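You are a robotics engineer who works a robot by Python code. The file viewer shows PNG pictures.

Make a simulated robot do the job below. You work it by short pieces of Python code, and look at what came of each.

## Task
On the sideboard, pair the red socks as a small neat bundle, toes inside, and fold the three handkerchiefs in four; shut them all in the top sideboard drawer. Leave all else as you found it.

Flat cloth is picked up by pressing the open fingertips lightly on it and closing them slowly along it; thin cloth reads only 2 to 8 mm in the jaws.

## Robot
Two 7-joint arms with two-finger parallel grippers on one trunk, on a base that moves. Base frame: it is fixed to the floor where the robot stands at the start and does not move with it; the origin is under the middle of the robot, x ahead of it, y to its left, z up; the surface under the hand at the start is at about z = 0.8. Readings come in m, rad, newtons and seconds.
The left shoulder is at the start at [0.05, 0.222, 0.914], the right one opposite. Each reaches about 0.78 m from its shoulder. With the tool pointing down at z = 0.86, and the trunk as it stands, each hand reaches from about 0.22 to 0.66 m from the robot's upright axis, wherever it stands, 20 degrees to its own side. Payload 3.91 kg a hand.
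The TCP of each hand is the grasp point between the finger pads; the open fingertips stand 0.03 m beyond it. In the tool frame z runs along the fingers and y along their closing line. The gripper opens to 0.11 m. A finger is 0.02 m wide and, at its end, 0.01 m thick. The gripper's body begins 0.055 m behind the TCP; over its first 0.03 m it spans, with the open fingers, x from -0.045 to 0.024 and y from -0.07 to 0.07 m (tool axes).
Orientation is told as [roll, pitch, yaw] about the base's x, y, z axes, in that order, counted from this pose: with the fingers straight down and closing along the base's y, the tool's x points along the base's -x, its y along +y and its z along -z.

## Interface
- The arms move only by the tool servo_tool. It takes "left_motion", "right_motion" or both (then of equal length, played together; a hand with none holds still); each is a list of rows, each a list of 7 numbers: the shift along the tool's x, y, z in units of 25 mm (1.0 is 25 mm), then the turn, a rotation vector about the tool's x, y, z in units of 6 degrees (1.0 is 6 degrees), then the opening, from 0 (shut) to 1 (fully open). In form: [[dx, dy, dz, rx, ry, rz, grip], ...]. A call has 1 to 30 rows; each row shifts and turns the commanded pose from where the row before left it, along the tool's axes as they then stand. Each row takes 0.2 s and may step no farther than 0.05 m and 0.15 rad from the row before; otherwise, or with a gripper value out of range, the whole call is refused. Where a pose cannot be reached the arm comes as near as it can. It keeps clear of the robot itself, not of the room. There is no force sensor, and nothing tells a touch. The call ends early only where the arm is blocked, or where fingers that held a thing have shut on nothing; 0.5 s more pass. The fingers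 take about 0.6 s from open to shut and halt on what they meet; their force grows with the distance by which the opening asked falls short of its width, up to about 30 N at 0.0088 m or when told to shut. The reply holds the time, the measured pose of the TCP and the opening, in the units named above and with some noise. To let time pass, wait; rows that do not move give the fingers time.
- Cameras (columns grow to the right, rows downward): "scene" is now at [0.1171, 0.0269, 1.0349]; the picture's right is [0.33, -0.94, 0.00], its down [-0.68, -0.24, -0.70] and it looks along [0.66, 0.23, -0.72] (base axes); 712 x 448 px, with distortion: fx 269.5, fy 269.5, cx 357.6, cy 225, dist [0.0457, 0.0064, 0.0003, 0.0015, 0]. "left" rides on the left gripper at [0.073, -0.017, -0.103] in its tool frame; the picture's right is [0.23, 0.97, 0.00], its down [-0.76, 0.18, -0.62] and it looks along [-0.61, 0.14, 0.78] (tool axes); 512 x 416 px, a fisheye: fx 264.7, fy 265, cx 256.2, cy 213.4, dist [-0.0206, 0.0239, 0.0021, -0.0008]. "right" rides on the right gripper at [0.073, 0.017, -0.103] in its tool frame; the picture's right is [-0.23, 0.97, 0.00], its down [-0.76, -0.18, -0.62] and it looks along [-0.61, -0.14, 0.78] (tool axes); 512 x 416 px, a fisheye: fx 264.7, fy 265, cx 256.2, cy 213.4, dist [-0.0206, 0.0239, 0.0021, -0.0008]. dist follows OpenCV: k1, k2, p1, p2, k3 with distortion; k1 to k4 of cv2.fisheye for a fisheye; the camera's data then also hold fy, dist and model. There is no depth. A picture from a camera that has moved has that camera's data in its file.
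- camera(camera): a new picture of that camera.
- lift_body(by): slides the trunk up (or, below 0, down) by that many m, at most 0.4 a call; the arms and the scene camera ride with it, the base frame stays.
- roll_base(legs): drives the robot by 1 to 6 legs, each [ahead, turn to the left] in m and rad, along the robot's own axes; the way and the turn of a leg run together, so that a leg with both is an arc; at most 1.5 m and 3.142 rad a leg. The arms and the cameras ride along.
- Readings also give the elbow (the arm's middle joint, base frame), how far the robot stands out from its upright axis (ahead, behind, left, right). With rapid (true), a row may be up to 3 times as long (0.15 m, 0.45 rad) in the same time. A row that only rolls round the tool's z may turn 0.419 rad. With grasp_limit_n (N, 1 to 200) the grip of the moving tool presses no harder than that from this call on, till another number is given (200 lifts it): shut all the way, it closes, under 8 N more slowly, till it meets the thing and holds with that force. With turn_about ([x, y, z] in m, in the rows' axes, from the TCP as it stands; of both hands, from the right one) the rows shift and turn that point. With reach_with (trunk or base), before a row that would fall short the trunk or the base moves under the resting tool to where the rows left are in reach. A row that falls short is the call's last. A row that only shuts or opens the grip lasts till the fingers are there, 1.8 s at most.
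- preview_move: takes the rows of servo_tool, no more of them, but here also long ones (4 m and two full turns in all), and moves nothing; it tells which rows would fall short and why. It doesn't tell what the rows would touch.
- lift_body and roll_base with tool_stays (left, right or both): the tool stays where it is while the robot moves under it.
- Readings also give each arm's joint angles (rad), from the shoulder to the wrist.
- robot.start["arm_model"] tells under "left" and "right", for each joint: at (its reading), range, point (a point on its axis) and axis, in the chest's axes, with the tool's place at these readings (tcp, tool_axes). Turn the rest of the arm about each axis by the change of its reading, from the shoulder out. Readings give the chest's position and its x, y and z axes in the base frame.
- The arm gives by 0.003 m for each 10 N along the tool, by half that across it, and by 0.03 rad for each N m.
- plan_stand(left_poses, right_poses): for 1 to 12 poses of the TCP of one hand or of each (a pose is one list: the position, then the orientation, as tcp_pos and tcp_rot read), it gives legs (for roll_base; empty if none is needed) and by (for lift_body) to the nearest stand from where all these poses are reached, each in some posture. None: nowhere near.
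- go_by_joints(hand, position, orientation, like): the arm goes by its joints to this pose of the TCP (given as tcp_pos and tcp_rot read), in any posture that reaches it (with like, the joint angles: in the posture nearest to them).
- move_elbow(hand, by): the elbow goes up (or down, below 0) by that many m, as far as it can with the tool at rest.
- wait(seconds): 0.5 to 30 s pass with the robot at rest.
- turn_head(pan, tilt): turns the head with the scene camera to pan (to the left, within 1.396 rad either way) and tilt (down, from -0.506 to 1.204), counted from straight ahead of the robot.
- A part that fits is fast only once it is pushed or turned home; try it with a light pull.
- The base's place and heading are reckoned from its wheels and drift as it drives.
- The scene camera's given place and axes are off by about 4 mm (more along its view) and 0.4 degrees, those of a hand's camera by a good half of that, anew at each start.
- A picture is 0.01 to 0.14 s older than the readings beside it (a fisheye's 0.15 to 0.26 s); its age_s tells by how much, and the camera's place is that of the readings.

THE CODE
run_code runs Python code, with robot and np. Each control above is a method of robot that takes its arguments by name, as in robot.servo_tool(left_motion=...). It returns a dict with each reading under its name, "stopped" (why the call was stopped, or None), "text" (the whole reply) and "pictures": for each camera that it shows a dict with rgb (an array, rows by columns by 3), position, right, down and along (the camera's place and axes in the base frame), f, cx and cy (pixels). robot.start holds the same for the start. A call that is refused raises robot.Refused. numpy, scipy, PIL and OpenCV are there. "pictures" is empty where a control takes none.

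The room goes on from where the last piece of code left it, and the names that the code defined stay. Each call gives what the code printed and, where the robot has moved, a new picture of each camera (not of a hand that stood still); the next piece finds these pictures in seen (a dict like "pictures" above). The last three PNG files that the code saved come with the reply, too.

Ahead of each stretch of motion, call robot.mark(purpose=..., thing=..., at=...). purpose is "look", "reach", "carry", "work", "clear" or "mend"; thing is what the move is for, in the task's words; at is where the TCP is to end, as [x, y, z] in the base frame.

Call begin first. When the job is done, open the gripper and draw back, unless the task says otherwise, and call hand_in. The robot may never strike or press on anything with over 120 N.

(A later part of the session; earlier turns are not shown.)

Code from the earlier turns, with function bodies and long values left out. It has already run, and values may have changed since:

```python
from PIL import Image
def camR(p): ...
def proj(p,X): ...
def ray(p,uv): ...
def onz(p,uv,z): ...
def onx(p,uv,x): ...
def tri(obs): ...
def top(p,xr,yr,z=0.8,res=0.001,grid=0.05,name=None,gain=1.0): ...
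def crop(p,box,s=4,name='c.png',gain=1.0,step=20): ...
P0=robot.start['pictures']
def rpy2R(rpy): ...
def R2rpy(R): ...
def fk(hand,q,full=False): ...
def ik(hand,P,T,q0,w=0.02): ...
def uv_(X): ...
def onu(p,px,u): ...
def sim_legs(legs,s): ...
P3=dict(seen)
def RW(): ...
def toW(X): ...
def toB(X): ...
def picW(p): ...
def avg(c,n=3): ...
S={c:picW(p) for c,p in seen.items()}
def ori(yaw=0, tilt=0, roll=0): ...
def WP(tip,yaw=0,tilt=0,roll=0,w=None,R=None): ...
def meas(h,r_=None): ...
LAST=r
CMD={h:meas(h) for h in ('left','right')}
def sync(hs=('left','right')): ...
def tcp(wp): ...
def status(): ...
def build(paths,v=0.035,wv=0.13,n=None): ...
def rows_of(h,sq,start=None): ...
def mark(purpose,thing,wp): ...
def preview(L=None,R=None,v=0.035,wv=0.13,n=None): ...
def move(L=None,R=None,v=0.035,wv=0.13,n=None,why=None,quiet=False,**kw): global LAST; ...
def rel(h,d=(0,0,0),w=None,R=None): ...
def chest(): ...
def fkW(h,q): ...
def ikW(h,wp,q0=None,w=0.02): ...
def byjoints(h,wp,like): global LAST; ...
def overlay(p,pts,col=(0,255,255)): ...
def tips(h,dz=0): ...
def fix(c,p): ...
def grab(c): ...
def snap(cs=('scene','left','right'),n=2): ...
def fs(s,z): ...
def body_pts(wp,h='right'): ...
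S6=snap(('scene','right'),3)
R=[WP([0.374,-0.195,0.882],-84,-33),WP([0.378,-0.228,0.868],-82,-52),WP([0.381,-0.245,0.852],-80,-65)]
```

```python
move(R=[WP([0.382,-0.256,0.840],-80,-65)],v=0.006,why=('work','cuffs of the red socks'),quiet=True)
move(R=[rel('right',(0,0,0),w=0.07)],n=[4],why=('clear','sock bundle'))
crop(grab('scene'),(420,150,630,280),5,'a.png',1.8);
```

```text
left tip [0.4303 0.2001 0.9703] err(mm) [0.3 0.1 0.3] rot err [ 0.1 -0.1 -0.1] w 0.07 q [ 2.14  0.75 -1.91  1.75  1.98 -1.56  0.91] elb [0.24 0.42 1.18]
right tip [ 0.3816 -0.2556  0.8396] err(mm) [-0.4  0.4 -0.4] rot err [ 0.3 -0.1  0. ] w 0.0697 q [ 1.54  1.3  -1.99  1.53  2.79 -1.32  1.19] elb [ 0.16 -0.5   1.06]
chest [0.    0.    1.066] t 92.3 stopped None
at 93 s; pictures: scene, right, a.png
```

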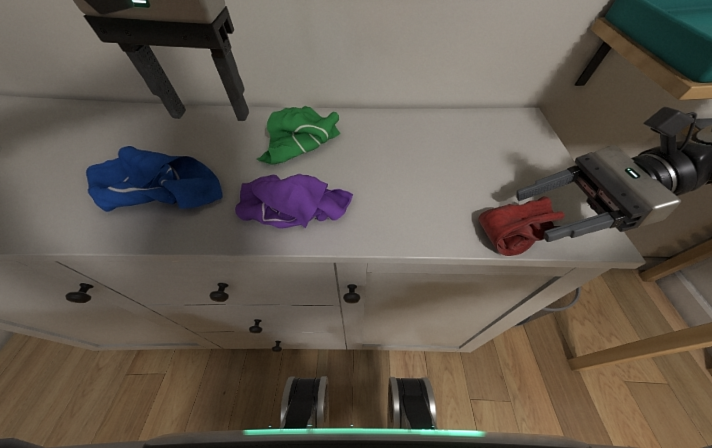

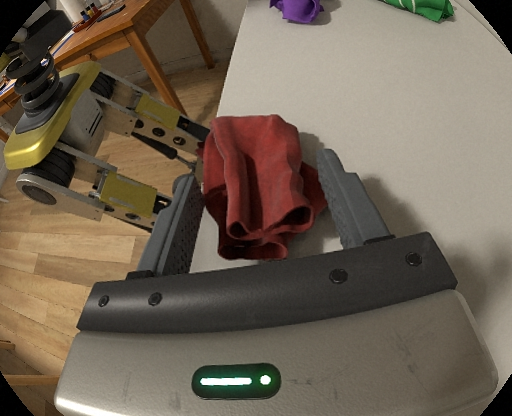

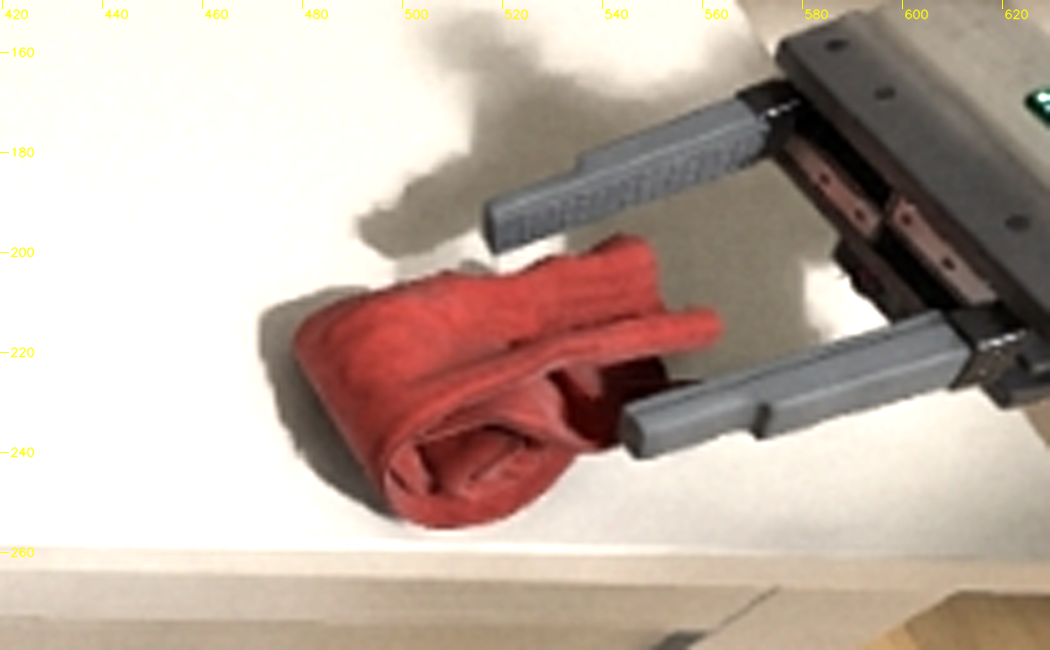

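```python
S7=snap(('scene','left'),4)
a=crop(S7['left'],(95,20,295,150),6,None,2.2); b=crop(S7['scene'],(225,162,365,235),8.5714,None,2.2)
Image.fromarray(np.vstack([a,b[:,:1200]])).save('a.png')
a=crop(fix('right',S['right']),(275,0,455,95),6,None,2.2); b=crop(picW(P3['scene']),(35,205,185,315),7.2,None,1.8)
Image.fromarray(np.vstack([a,b[:,:1080]])).save('b.png')
```

```text
at 93 s; pictures: a.png, b.png
```

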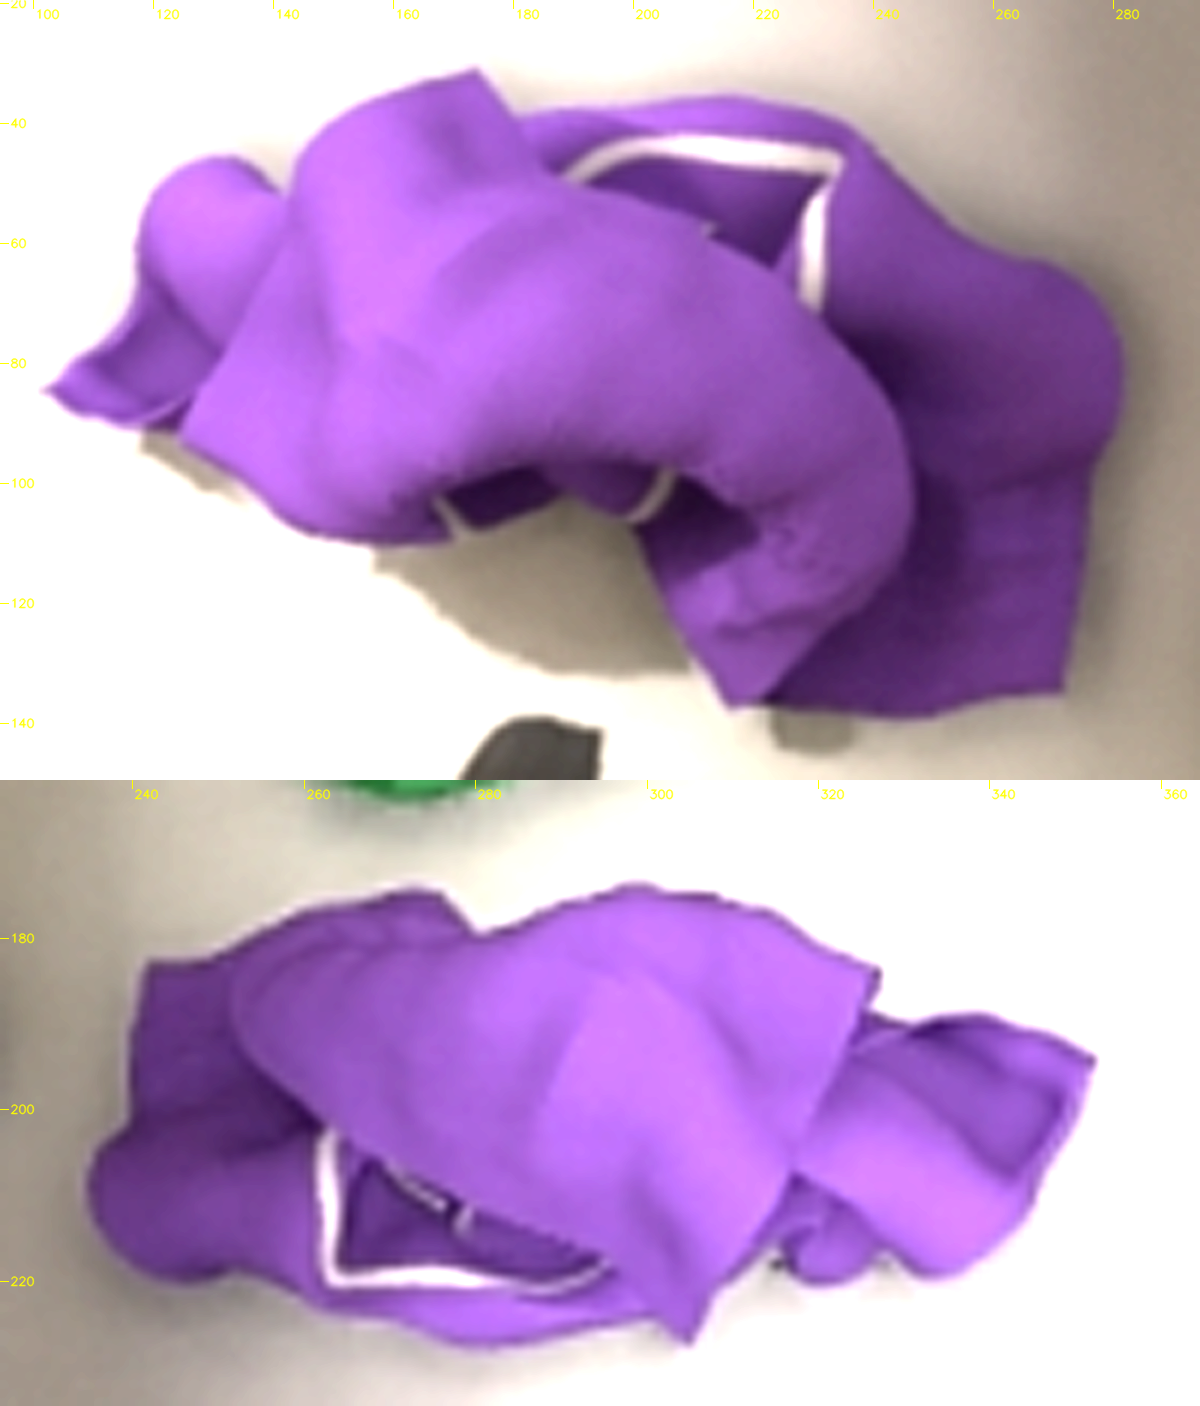

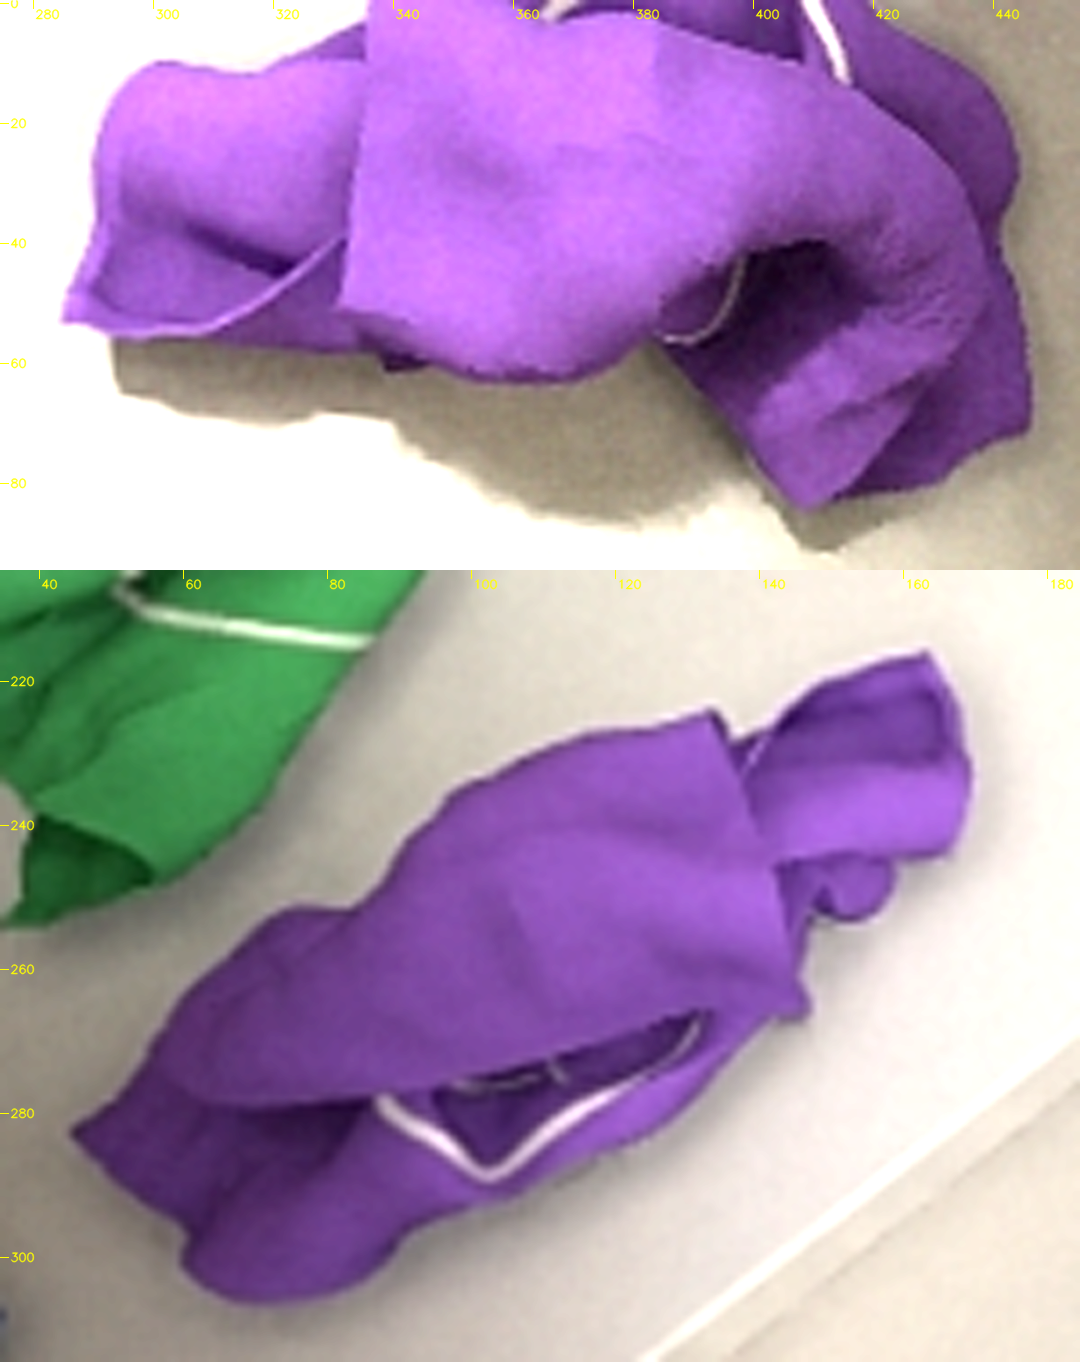

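```python
def T(*o):
    X,e=tri(o); print(X.round(4),np.round(e,4)); return X
sc,lf,rt=S7['scene'],S7['left'],fix('right',S['right'])
c1=T((sc,(241.5,182.5)),(lf,(272,135)),(rt,(446,71)))
c2=T((sc,(305,227.2)),(lf,(174,30.5)))
c3=T((sc,(327,183.5)),(lf,(124.5,93)),(rt,(331,50)))
c4=T((sc,(352.5,194)),(lf,(101.5,84.5)),(rt,(284.5,52.5)))
b1=T((sc,(276,174.5)),(lf,(216,137.5)),(rt,(408.5,84)))
b2=T((sc,(251,186)),(lf,(247,102)))
w1=T((sc,(263,220)),(lf,(234,46.5)))
b3=T((sc,(262,202)),(lf,(231,72)))
b4=T((sc,(296,218)),(lf,(188,49)))
b5=T((sc,(317,206)),(lf,(143,50)))
print(sum(np.linalg.norm(a-b) for a,b in zip([c1,b1,b2,b3,b4],[b1,b2,b3,b4,c2])))
a=crop(P0['scene'],(380,85,515,150),8,None,2.0)
b=crop(S6['scene'],(228,165,363,235),8,None,1.7)
Image.fromarray(np.vstack([a,b])).save('a.png')
top(lf,(0.33,0.53),(0.0,0.26),z=0.82,res=0.00025,gain=1.9,name='t0.png',grid=0.02);
```

```text
[0.4683 0.228  0.808 ] [0.0009 0.0011 0.0014]
[0.3676 0.0961 0.8103] [0.0011 0.0011]
[0.4342 0.0617 0.8464] [0.0004 0.0005 0.0004]
[0.4329 0.0191 0.8227] [0.0004 0.0004 0.0005]
[0.4826 0.1641 0.8166] [0.0008 0.0007 0.0012]
[0.4271 0.1895 0.843 ] [0.0012 0.0012]
[0.3752 0.1643 0.8186] [0.0006 0.0006]
[0.4011 0.1676 0.8334] [0.0007 0.0007]
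[0.3869 0.1145 0.8091] [0.0014 0.0014]
[0.3893 0.075  0.8394] [0.0011 0.0011]
0.25470695559418954
at 93 s; pictures: a.png, t0.png
```

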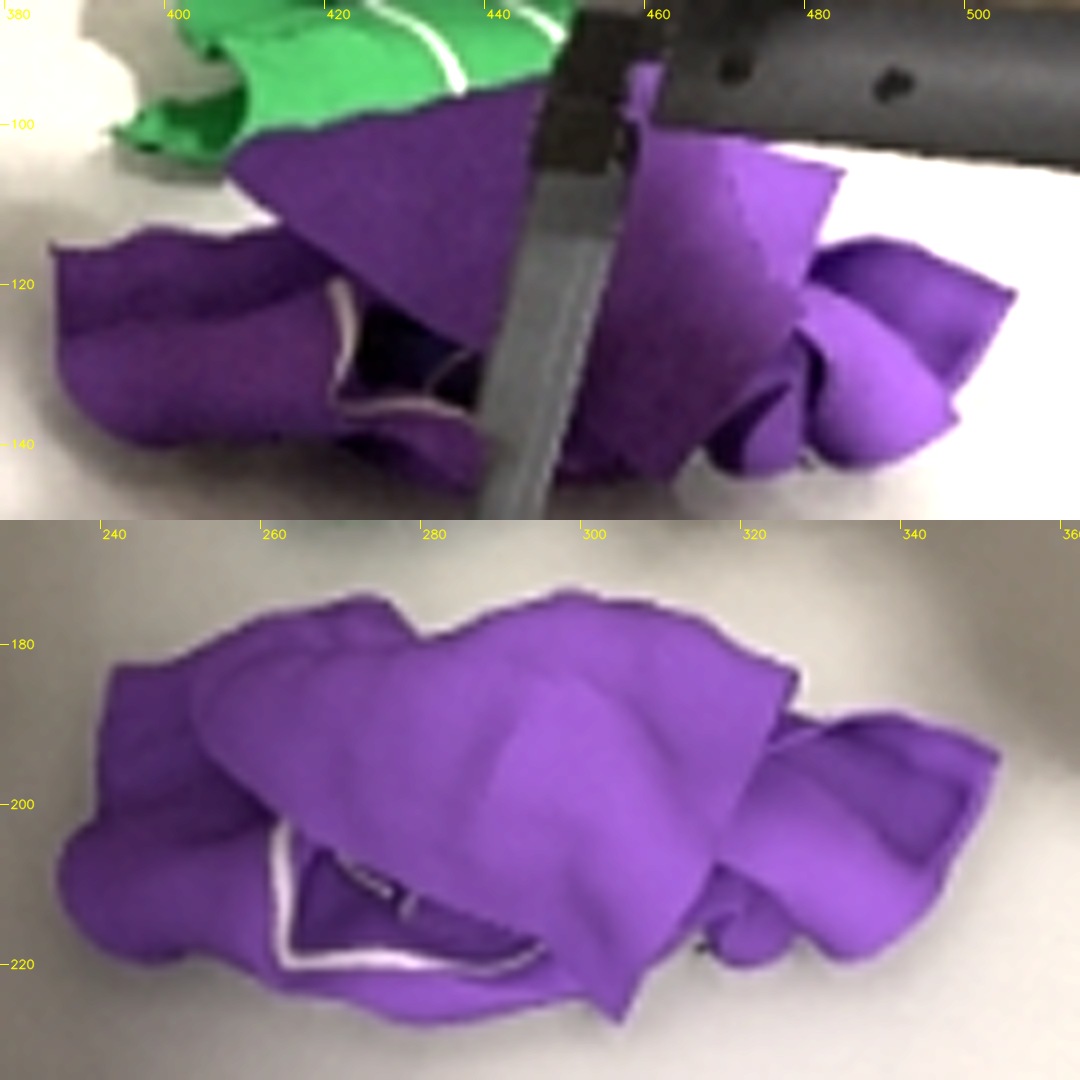

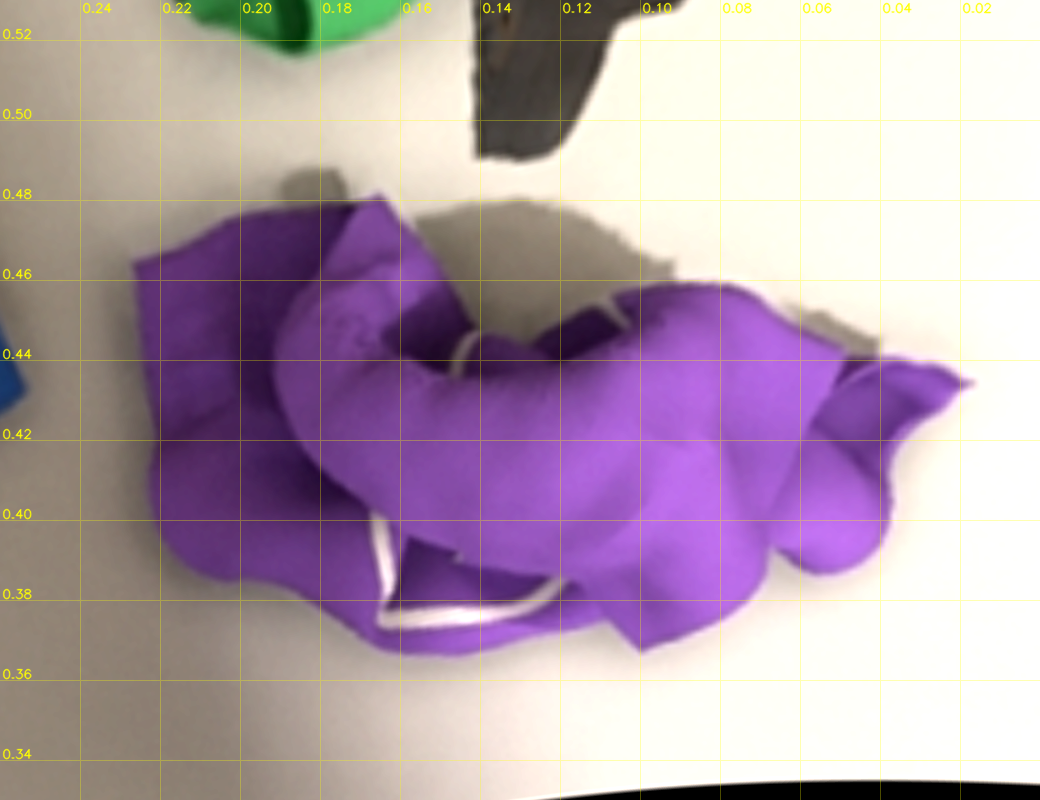

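```python
L=[None,WP([0.46,0.26,0.93],-30,0,w=0.05),WP([0.475,0.265,0.88],-45,0,w=0.04),None]
R=[WP([0.385,-0.268,0.89],-76,-56,w=0.075),WP([0.38,-0.15,0.93],-38,-20,w=0.06),WP([0.355,0.05,0.89],0,0,w=0.04),WP([0.358,0.096,0.85],5,0,w=0.036)]
preview(L,R,v=0.04)
move(L,R,v=0.04,why=('reach','corner of the purple handkerchief'))
```

```text
17 rows: every row is in reach
left tip [0.4746 0.2651 0.8807] err(mm) [-0.4  0.1  0.7] rot err [0. 0. 0.] w 0.04 q [ 1.91  0.83 -1.94  1.62  1.79 -1.45 -0.08] elb [0.24 0.44 1.13]
right tip [0.3569 0.0966 0.8495] err(mm) [-1.1  0.6 -0.5] rot err [ 0.   0.  -0.2] w 0.0356 q [ 1.86 -0.05 -1.85  1.59  1.87 -1.28  1.49] elb [ 0.34 -0.18  1.14]
chest [0.    0.    1.066] t 96.7 stopped None
at 97 s; pictures: scene, right, left
```

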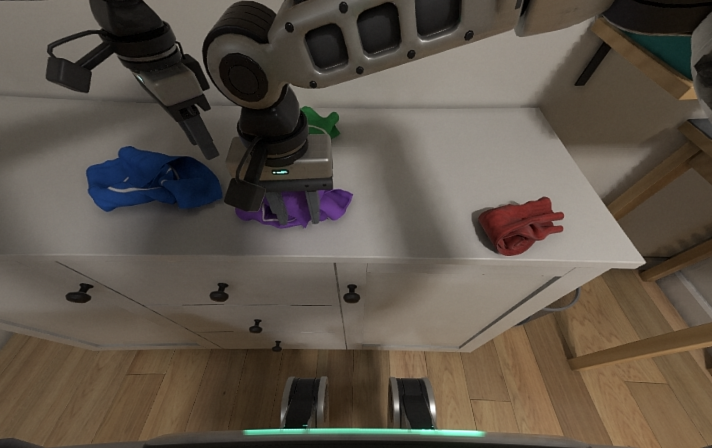

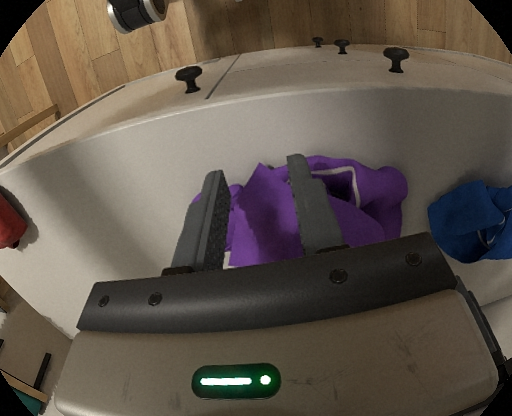

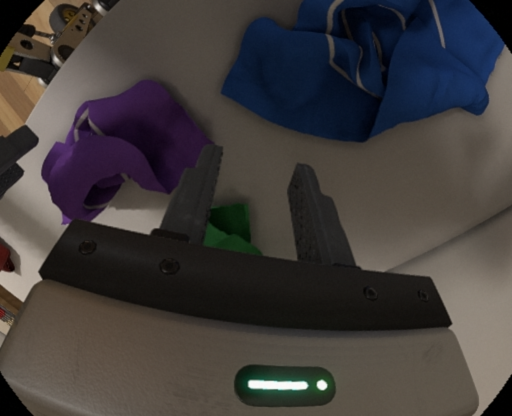

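```python
S8=snap(n=3)
crop(S8['right'],(190,140,340,250),7,'a.png',1.9)
c2=T((sc,(305,227.2)),(lf,(174,30.5)),(S8['right'],(259.7,162.5)))
T((lf,(174,30.5)),(S8['right'],(259.7,162.5)))
print(proj(S8['right'],c2), proj(S8['left'],[c1,c2]))
crop(S8['left'],(30,70,260,230),5,'b.png',2.5);
```

```text
[0.3677 0.0965 0.8106] [0.0014 0.001  0.0008]
[0.3669 0.0975 0.8127] [0.0002 0.0002]
[[258.69398773 162.1519425 ]] [[214.31650864 142.02836914]
 [ 56.19370021 141.60659071]]
at 97 s; pictures: a.png, b.png
```

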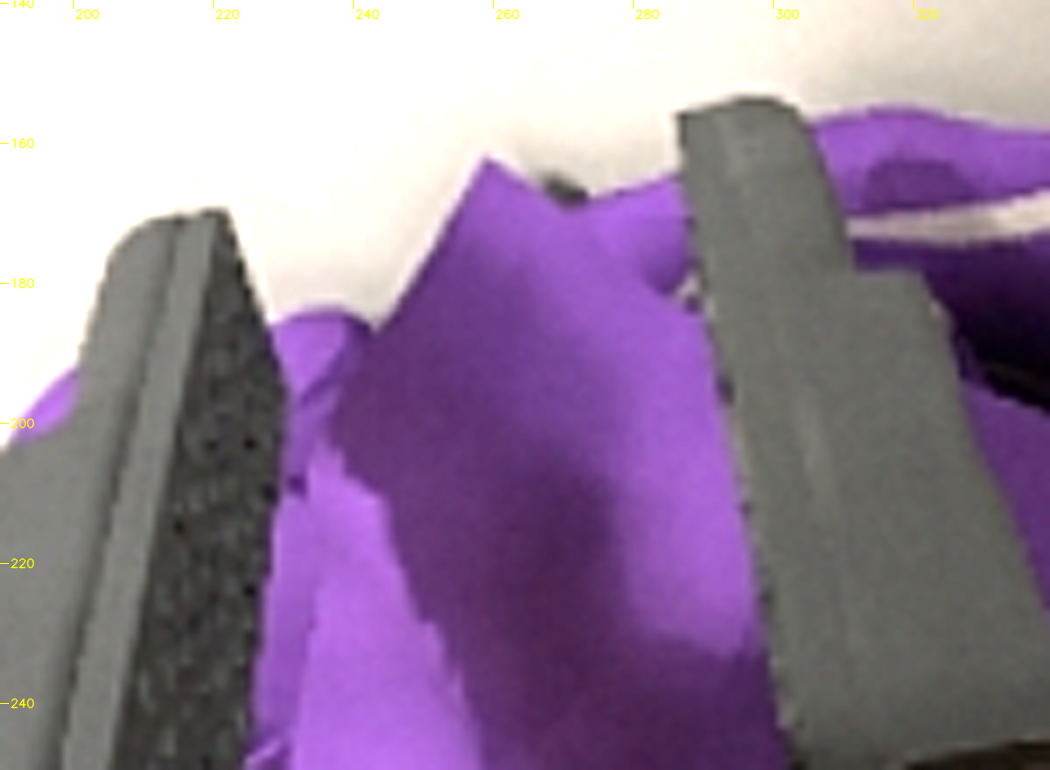

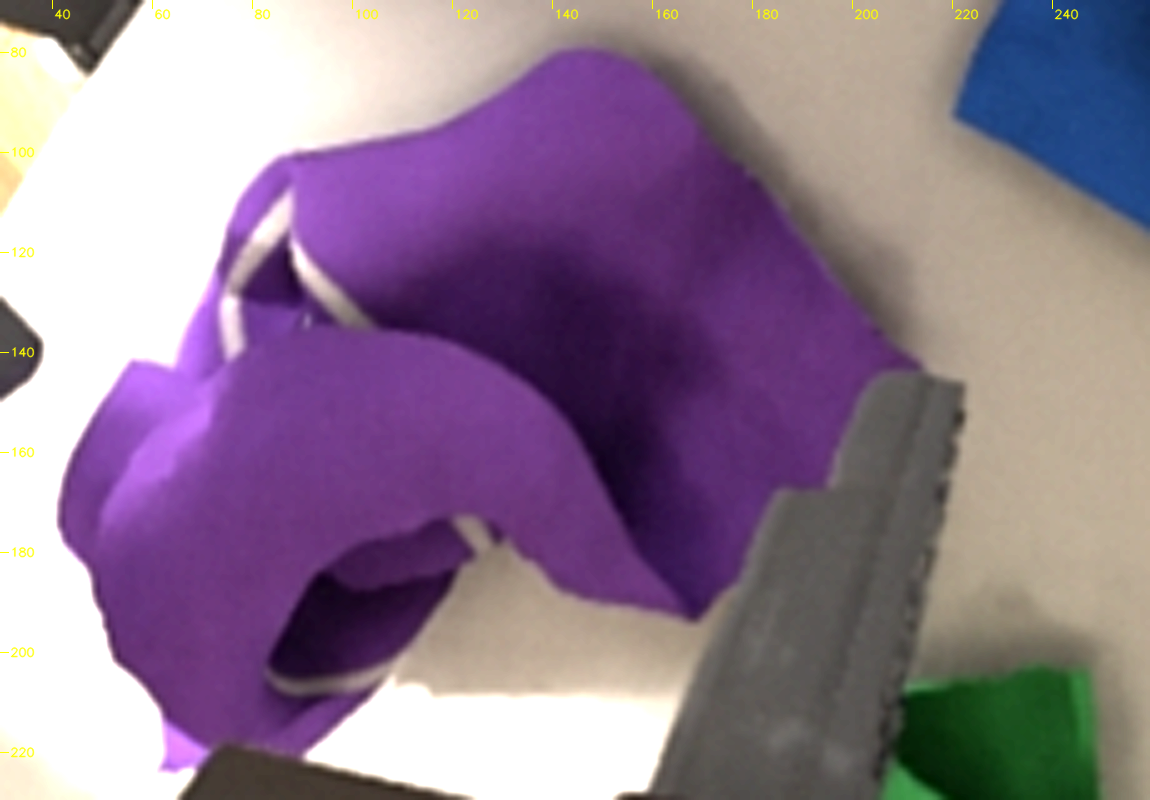

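```python
move(R=[WP([0.3705,0.095,0.8115],12,0,w=0.036)],v=0.015,why=('reach','corner of the purple handkerchief'),quiet=True)
a=crop(grab('right'),(190,110,340,220),5,None,1.9)
move(R=[rel('right',w=0.0),None],n=[3,1],grasp_limit_n=200)
b=crop(grab('right'),(190,110,340,220),5,None,1.9)
Image.fromarray(np.hstack([a,b])).save('a.png')
move(R=[WP([0.368,0.085,0.85],12,0),WP([0.385,0.04,0.90],10,0)],v=0.02,why=('work','purple handkerchief'))
```

```text
left tip [0.4746 0.2651 0.8807] err(mm) [-0.4  0.1  0.7] rot err [-0.1  0.1  0.1] w 0.04 q [ 1.91  0.83 -1.94  1.62  1.8  -1.45 -0.08] elb [0.24 0.44 1.13]
right tip [0.3698 0.095  0.8114] err(mm) [-0.7 -0.  -0.1] rot err [-0.   0.1  0.3] w 0.0022 q [ 1.79 -0.06 -1.91  1.54  1.81 -1.23  1.33] elb [ 0.34 -0.18  1.12]
chest [0.    0.    1.065] t 104.2 stopped None
left tip [0.4745 0.265  0.8807] err(mm) [-0.5 -0.   0.7] rot err [-0.1  0.1  0.1] w 0.04 q [ 1.91  0.83 -1.94  1.62  1.8  -1.45 -0.08] elb [0.24 0.44 1.13]
right tip [0.3841 0.0397 0.8998] err(mm) [-0.9 -0.3 -0.2] rot err [ 0.3 -0.1  0.2] w 0.0022 q [ 1.95  0.15 -1.81  1.67  1.93 -1.36  1.28] elb [ 0.33 -0.24  1.17]
chest [-0.    -0.     1.066] t 105.8 stopped None
at 106 s; pictures: scene, right, a.png
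```

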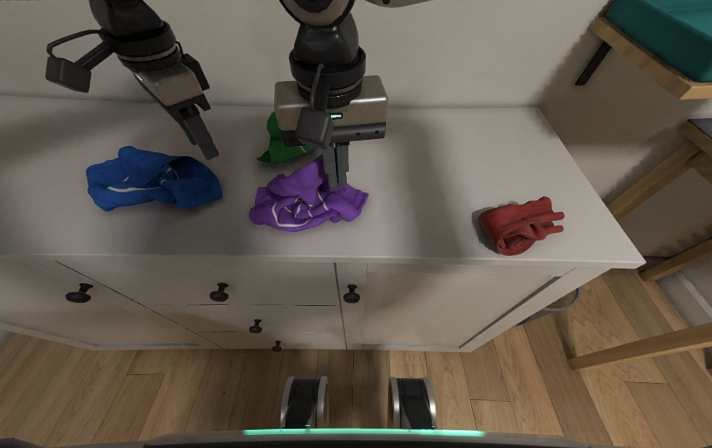

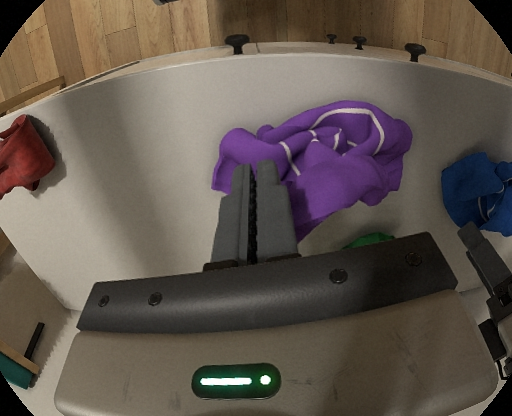

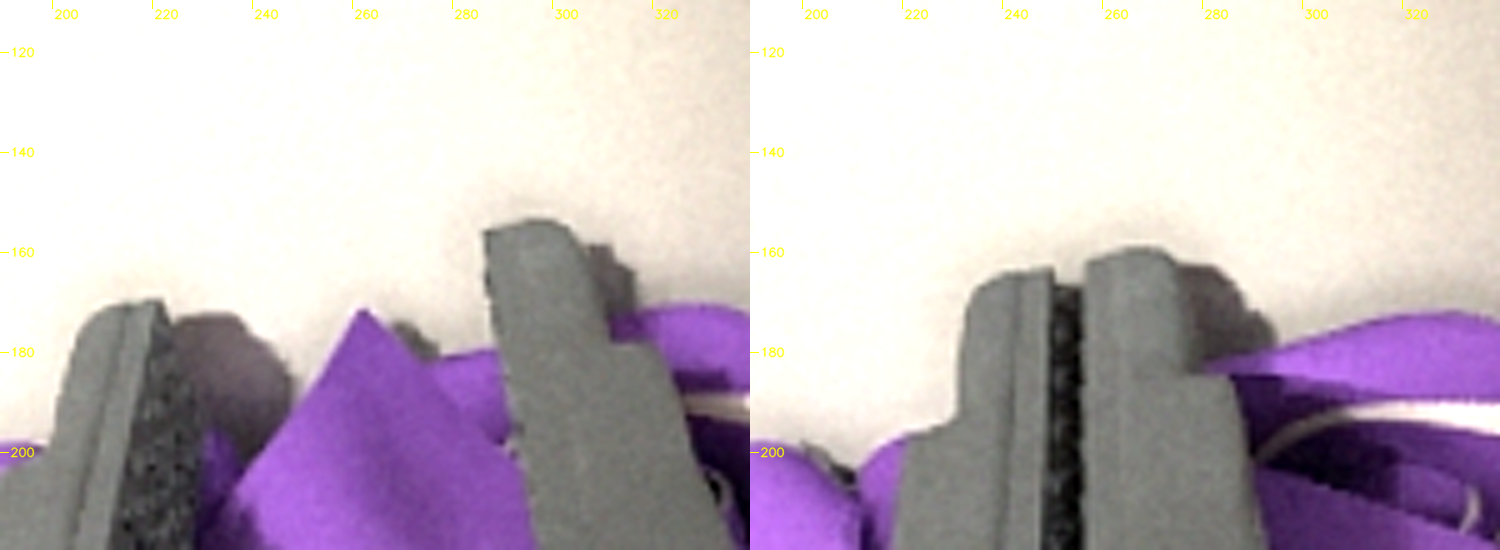

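```python
S9=snap(n=3)
a=crop(S9['left'],(0,70,240,260),5,None,2.3); Image.fromarray(a).save('a.png')
a=crop(S9['right'],(200,90,430,250),4.5,None,1.6); b=crop(S9['scene'],(240,140,378,240),7.5,None,1.6); Image.fromarray(np.vstack([a,b])).save('b.png')
```

```text
at 109 s; pictures: a.png, b.png
```

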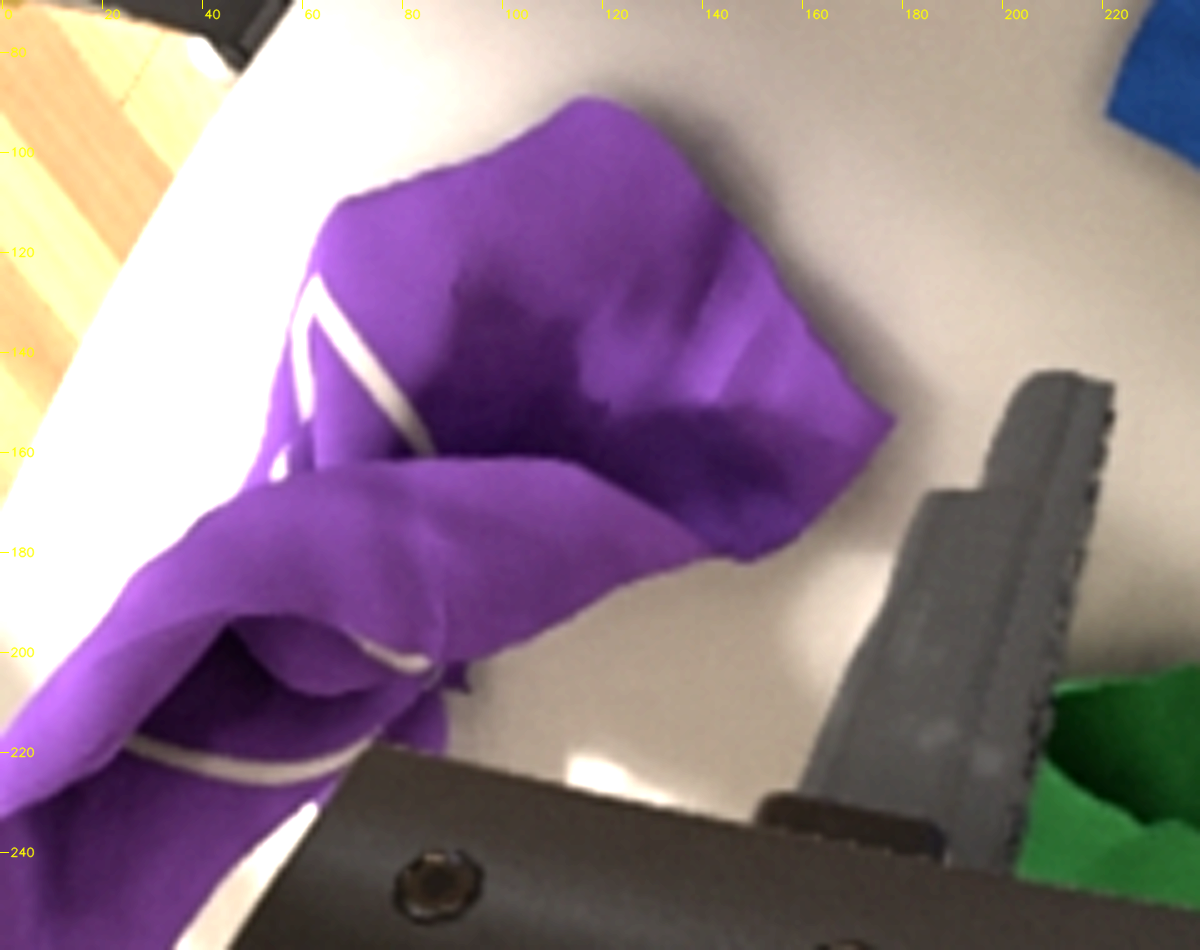

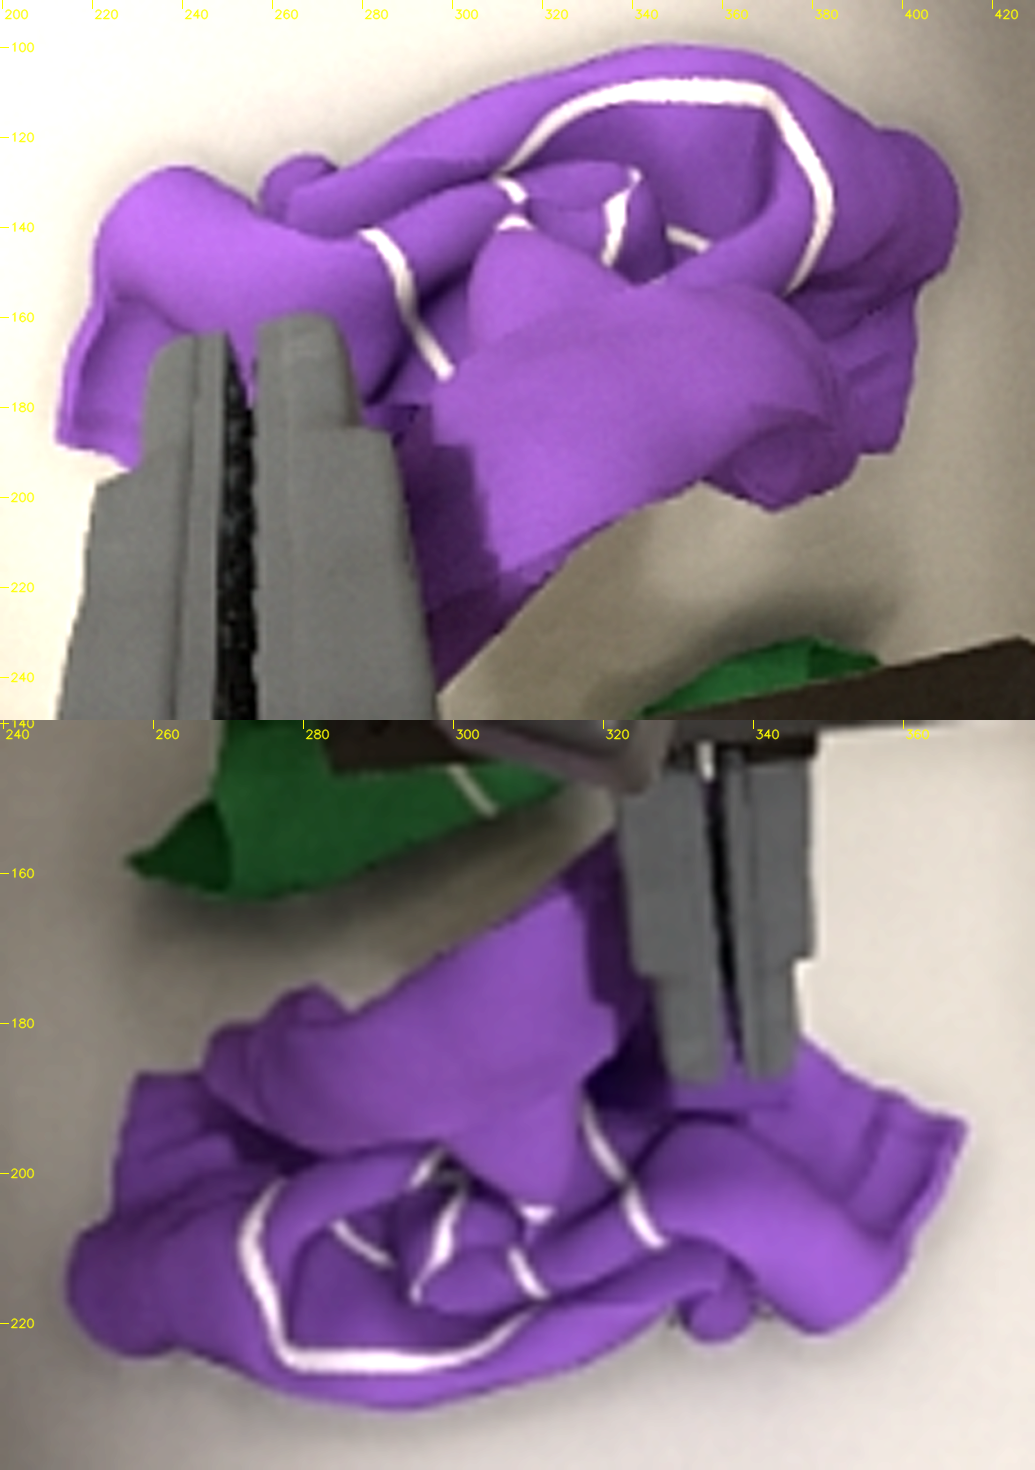

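```python
c1=T((S9['scene'],(257.5,186.5)),(S9['left'],(178.5,153.5)),(S9['right'],(397.5,190)))
T((S9['scene'],(313,204)),(S9['right'],(313,140)))
T((S9['scene'],(368,193)),(S9['right'],(212,188)))
print(proj(S9['left'],[meas('right')['tip']]))
```

```text
[0.4589 0.1951 0.8086] [0.0005 0.     0.0005]
[0.3805 0.0792 0.8559] [0.0019 0.0019]
[ 0.4502 -0.0087  0.8062] [0.0003 0.0003]
[[ -3.06187047 232.73398668]]
at 109 s; pictures: none, as the robot has not moved
```

```python
g=c1[:2]-0.009*np.array([0.707,0.707])
move(L=[WP([g[0]+0.005,g[1]+0.01,0.845],-45,0,w=0.034),WP([*g,0.812],-45,0)],v=[0.03,0.015],why=('reach','second corner of the purple handkerchief'),quiet=True)
a=crop(grab('left'),(180,90,340,220),5,None,2.3)
move(L=[WP([*g,0.7998],-45,0)],v=0.007)
b=crop(grab('left'),(180,90,340,220),5,None,2.3)
Image.fromarray(np.hstack([a,b])).save('a.png')
```

```text
left tip [0.4526 0.1882 0.8016] err(mm) [-0.  -0.5  1.8] rot err [-0.1  0.1  0.1] w 0.0338 q [ 1.77  0.69 -1.98  1.72  1.68 -1.27  0.18] elb [0.28 0.4  1.1 ]
right tip [0.3839 0.04   0.8999] err(mm) [-1.1 -0.  -0.1] rot err [ 0.2 -0.1  0.2] w 0.002 q [ 1.95  0.15 -1.81  1.67  1.93 -1.36  1.28] elb [ 0.33 -0.24  1.17]
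chest [-0.    -0.     1.065] t 111.6 stopped None
at 112 s; pictures: scene, left, a.png
```

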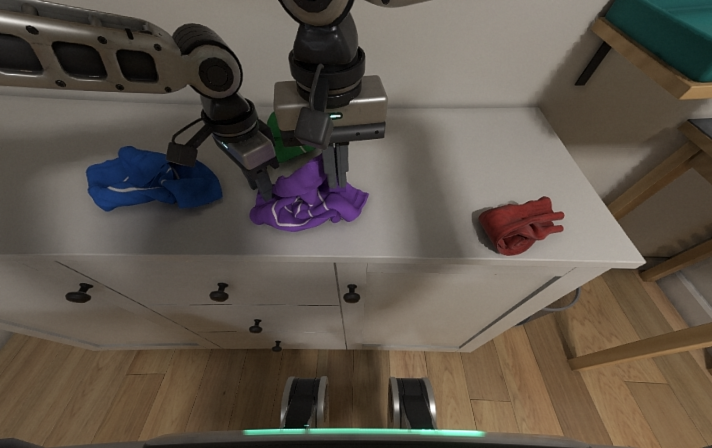

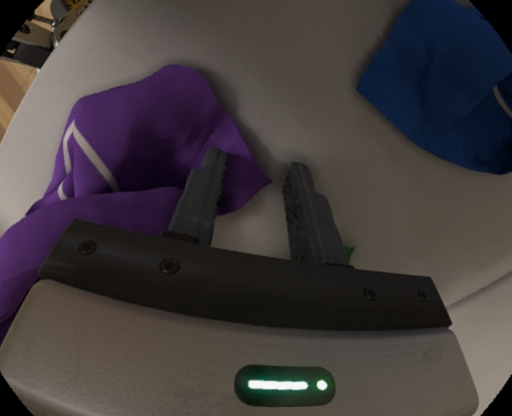

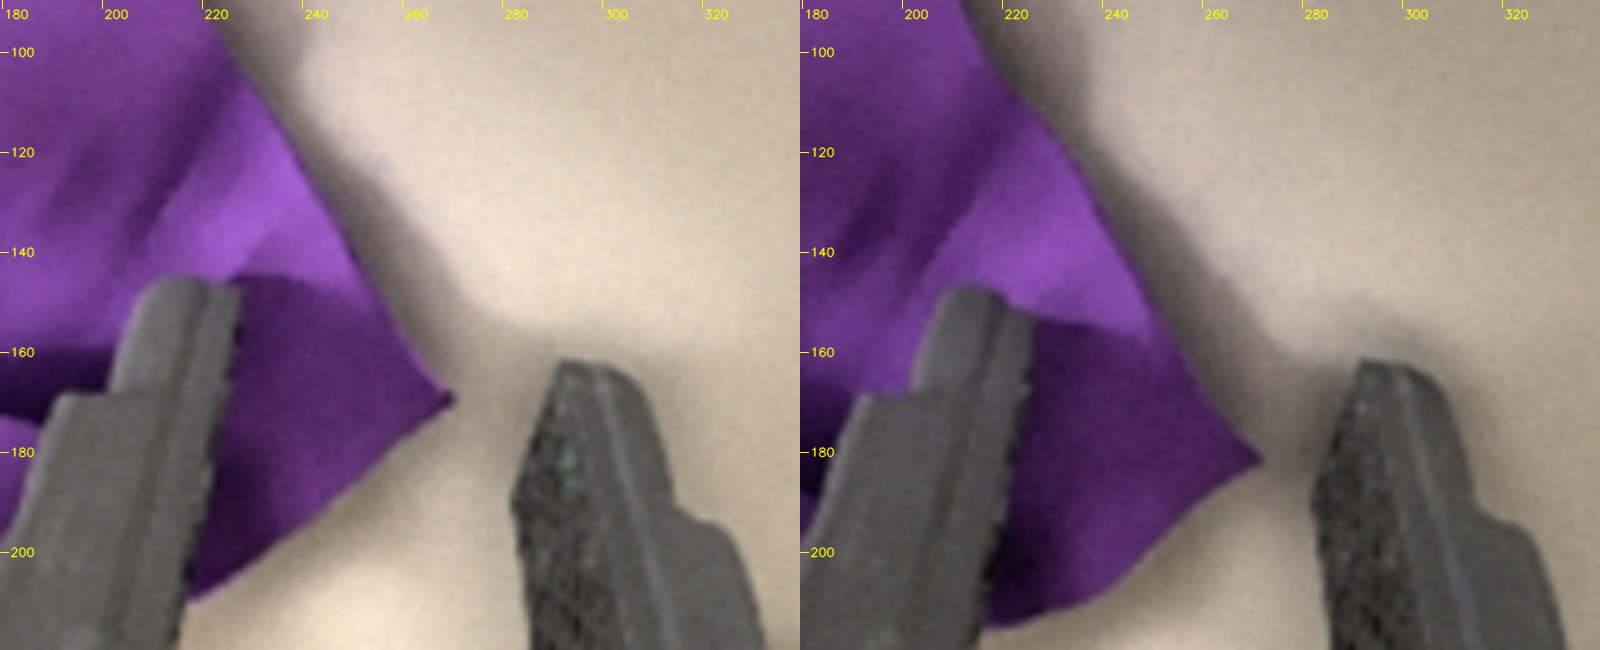

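```python
move(L=[rel('left',(0,0,0.0003),w=0.0),None],n=[4,1],why=('reach','second corner of the purple handkerchief'))
L=[WP([0.445,0.175,0.86],-45,0),WP([0.40,0.115,0.97],-45,0)]
R=[WP([0.385,0.0,0.925],25,0),WP([0.40,-0.10,0.97],45,0)]
move(L,R,v=0.025,why=('work','purple handkerchief'))
```

```text
left tip [0.4526 0.1883 0.8016] err(mm) [ 0.  -0.4  1.5] rot err [-0.2  0.1  0.1] w 0.0025 q [ 1.77  0.69 -1.98  1.72  1.69 -1.27  0.18] elb [0.28 0.4  1.1 ]
right tip [0.3838 0.04   0.8998] err(mm) [-1.2 -0.  -0.2] rot err [ 0.2 -0.1  0.2] w 0.002 q [ 1.95  0.15 -1.81  1.67  1.93 -1.36  1.28] elb [ 0.33 -0.24  1.17]
chest [-0.    -0.     1.065] t 118.3 stopped None
left tip [0.4004 0.1143 0.9703] err(mm) [ 0.4 -0.7  0.3] rot err [-0.3  0.1  0.1] w 0.0025 q [ 2.07  0.57 -1.77  1.82  2.   -1.55  0.39] elb [0.27 0.37 1.19]
right tip [ 0.399  -0.1001  0.9696] err(mm) [-1.  -0.1 -0.4] rot err [0.  0.2 0. ] w 0.0022 q [ 2.01  0.6  -1.69  1.84  1.96 -1.6   0.46] elb [ 0.29 -0.37  1.17]
chest [0.    0.    1.066] t 120.6 stopped None
at 121 s; pictures: scene, right, left
```

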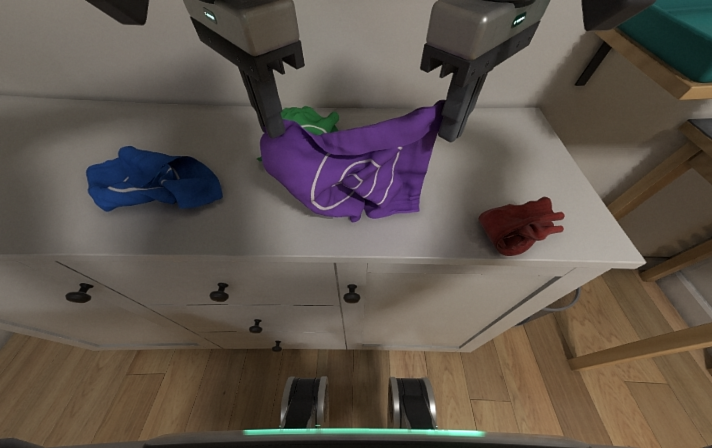

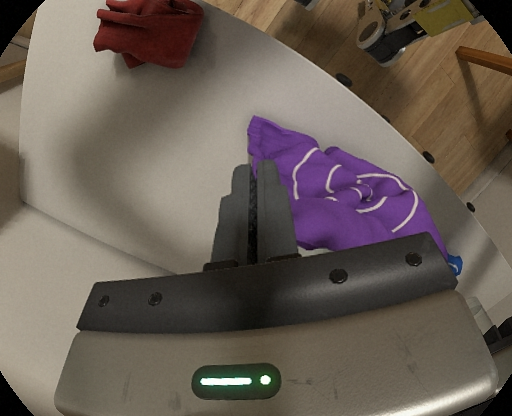

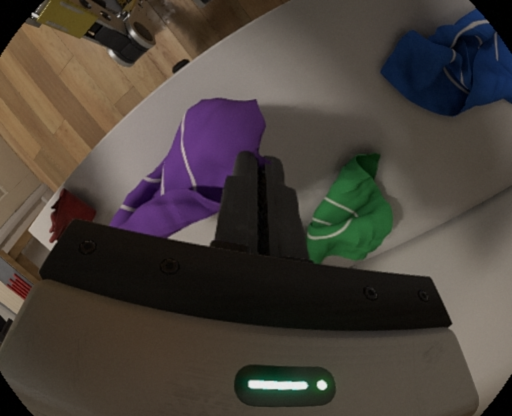

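```python
def lift(by,why=None):
    global LAST
    if why:
        wp=dict(CMD[why[2]]); wp['tip']=wp['tip']+[0,0,by]; mark(why[0],why[1],wp)
    LAST=robot.lift_body(by=by)
    for h in CMD: CMD[h]=dict(CMD[h]); CMD[h]['tip']=CMD[h]['tip']+[0,0,by]
    status()
move([WP([0.39,0.125,0.985],-45,0)],[WP([0.39,-0.12,0.985],45,0)],v=0.012,why=('work','purple handkerchief'),quiet=True)
lift(0.11,('work','purple handkerchief','right'))
S10=snap(n=2)
crop(S10['scene'],(210,70,510,290),4,'a.png',1.6);
```

```text
left tip [0.3906 0.1247 1.0946] err(mm) [ 0.6 -0.3 -0.4] rot err [-0.2  0.2  0.1] w 0.0025 q [ 2.12  0.61 -1.77  1.84  2.04 -1.57  0.38] elb [0.26 0.38 1.3 ]
right tip [ 0.3893 -0.1201  1.0932] err(mm) [-0.7 -0.1 -1.8] rot err [ 0.1  0.2 -0.1] w 0.0022 q [ 2.06  0.67 -1.7   1.89  2.   -1.63  0.45] elb [ 0.28 -0.39  1.29]
chest [ 0.    -0.     1.175] t 123.8 stopped None
at 125 s; pictures: scene, right, left, a.png
```

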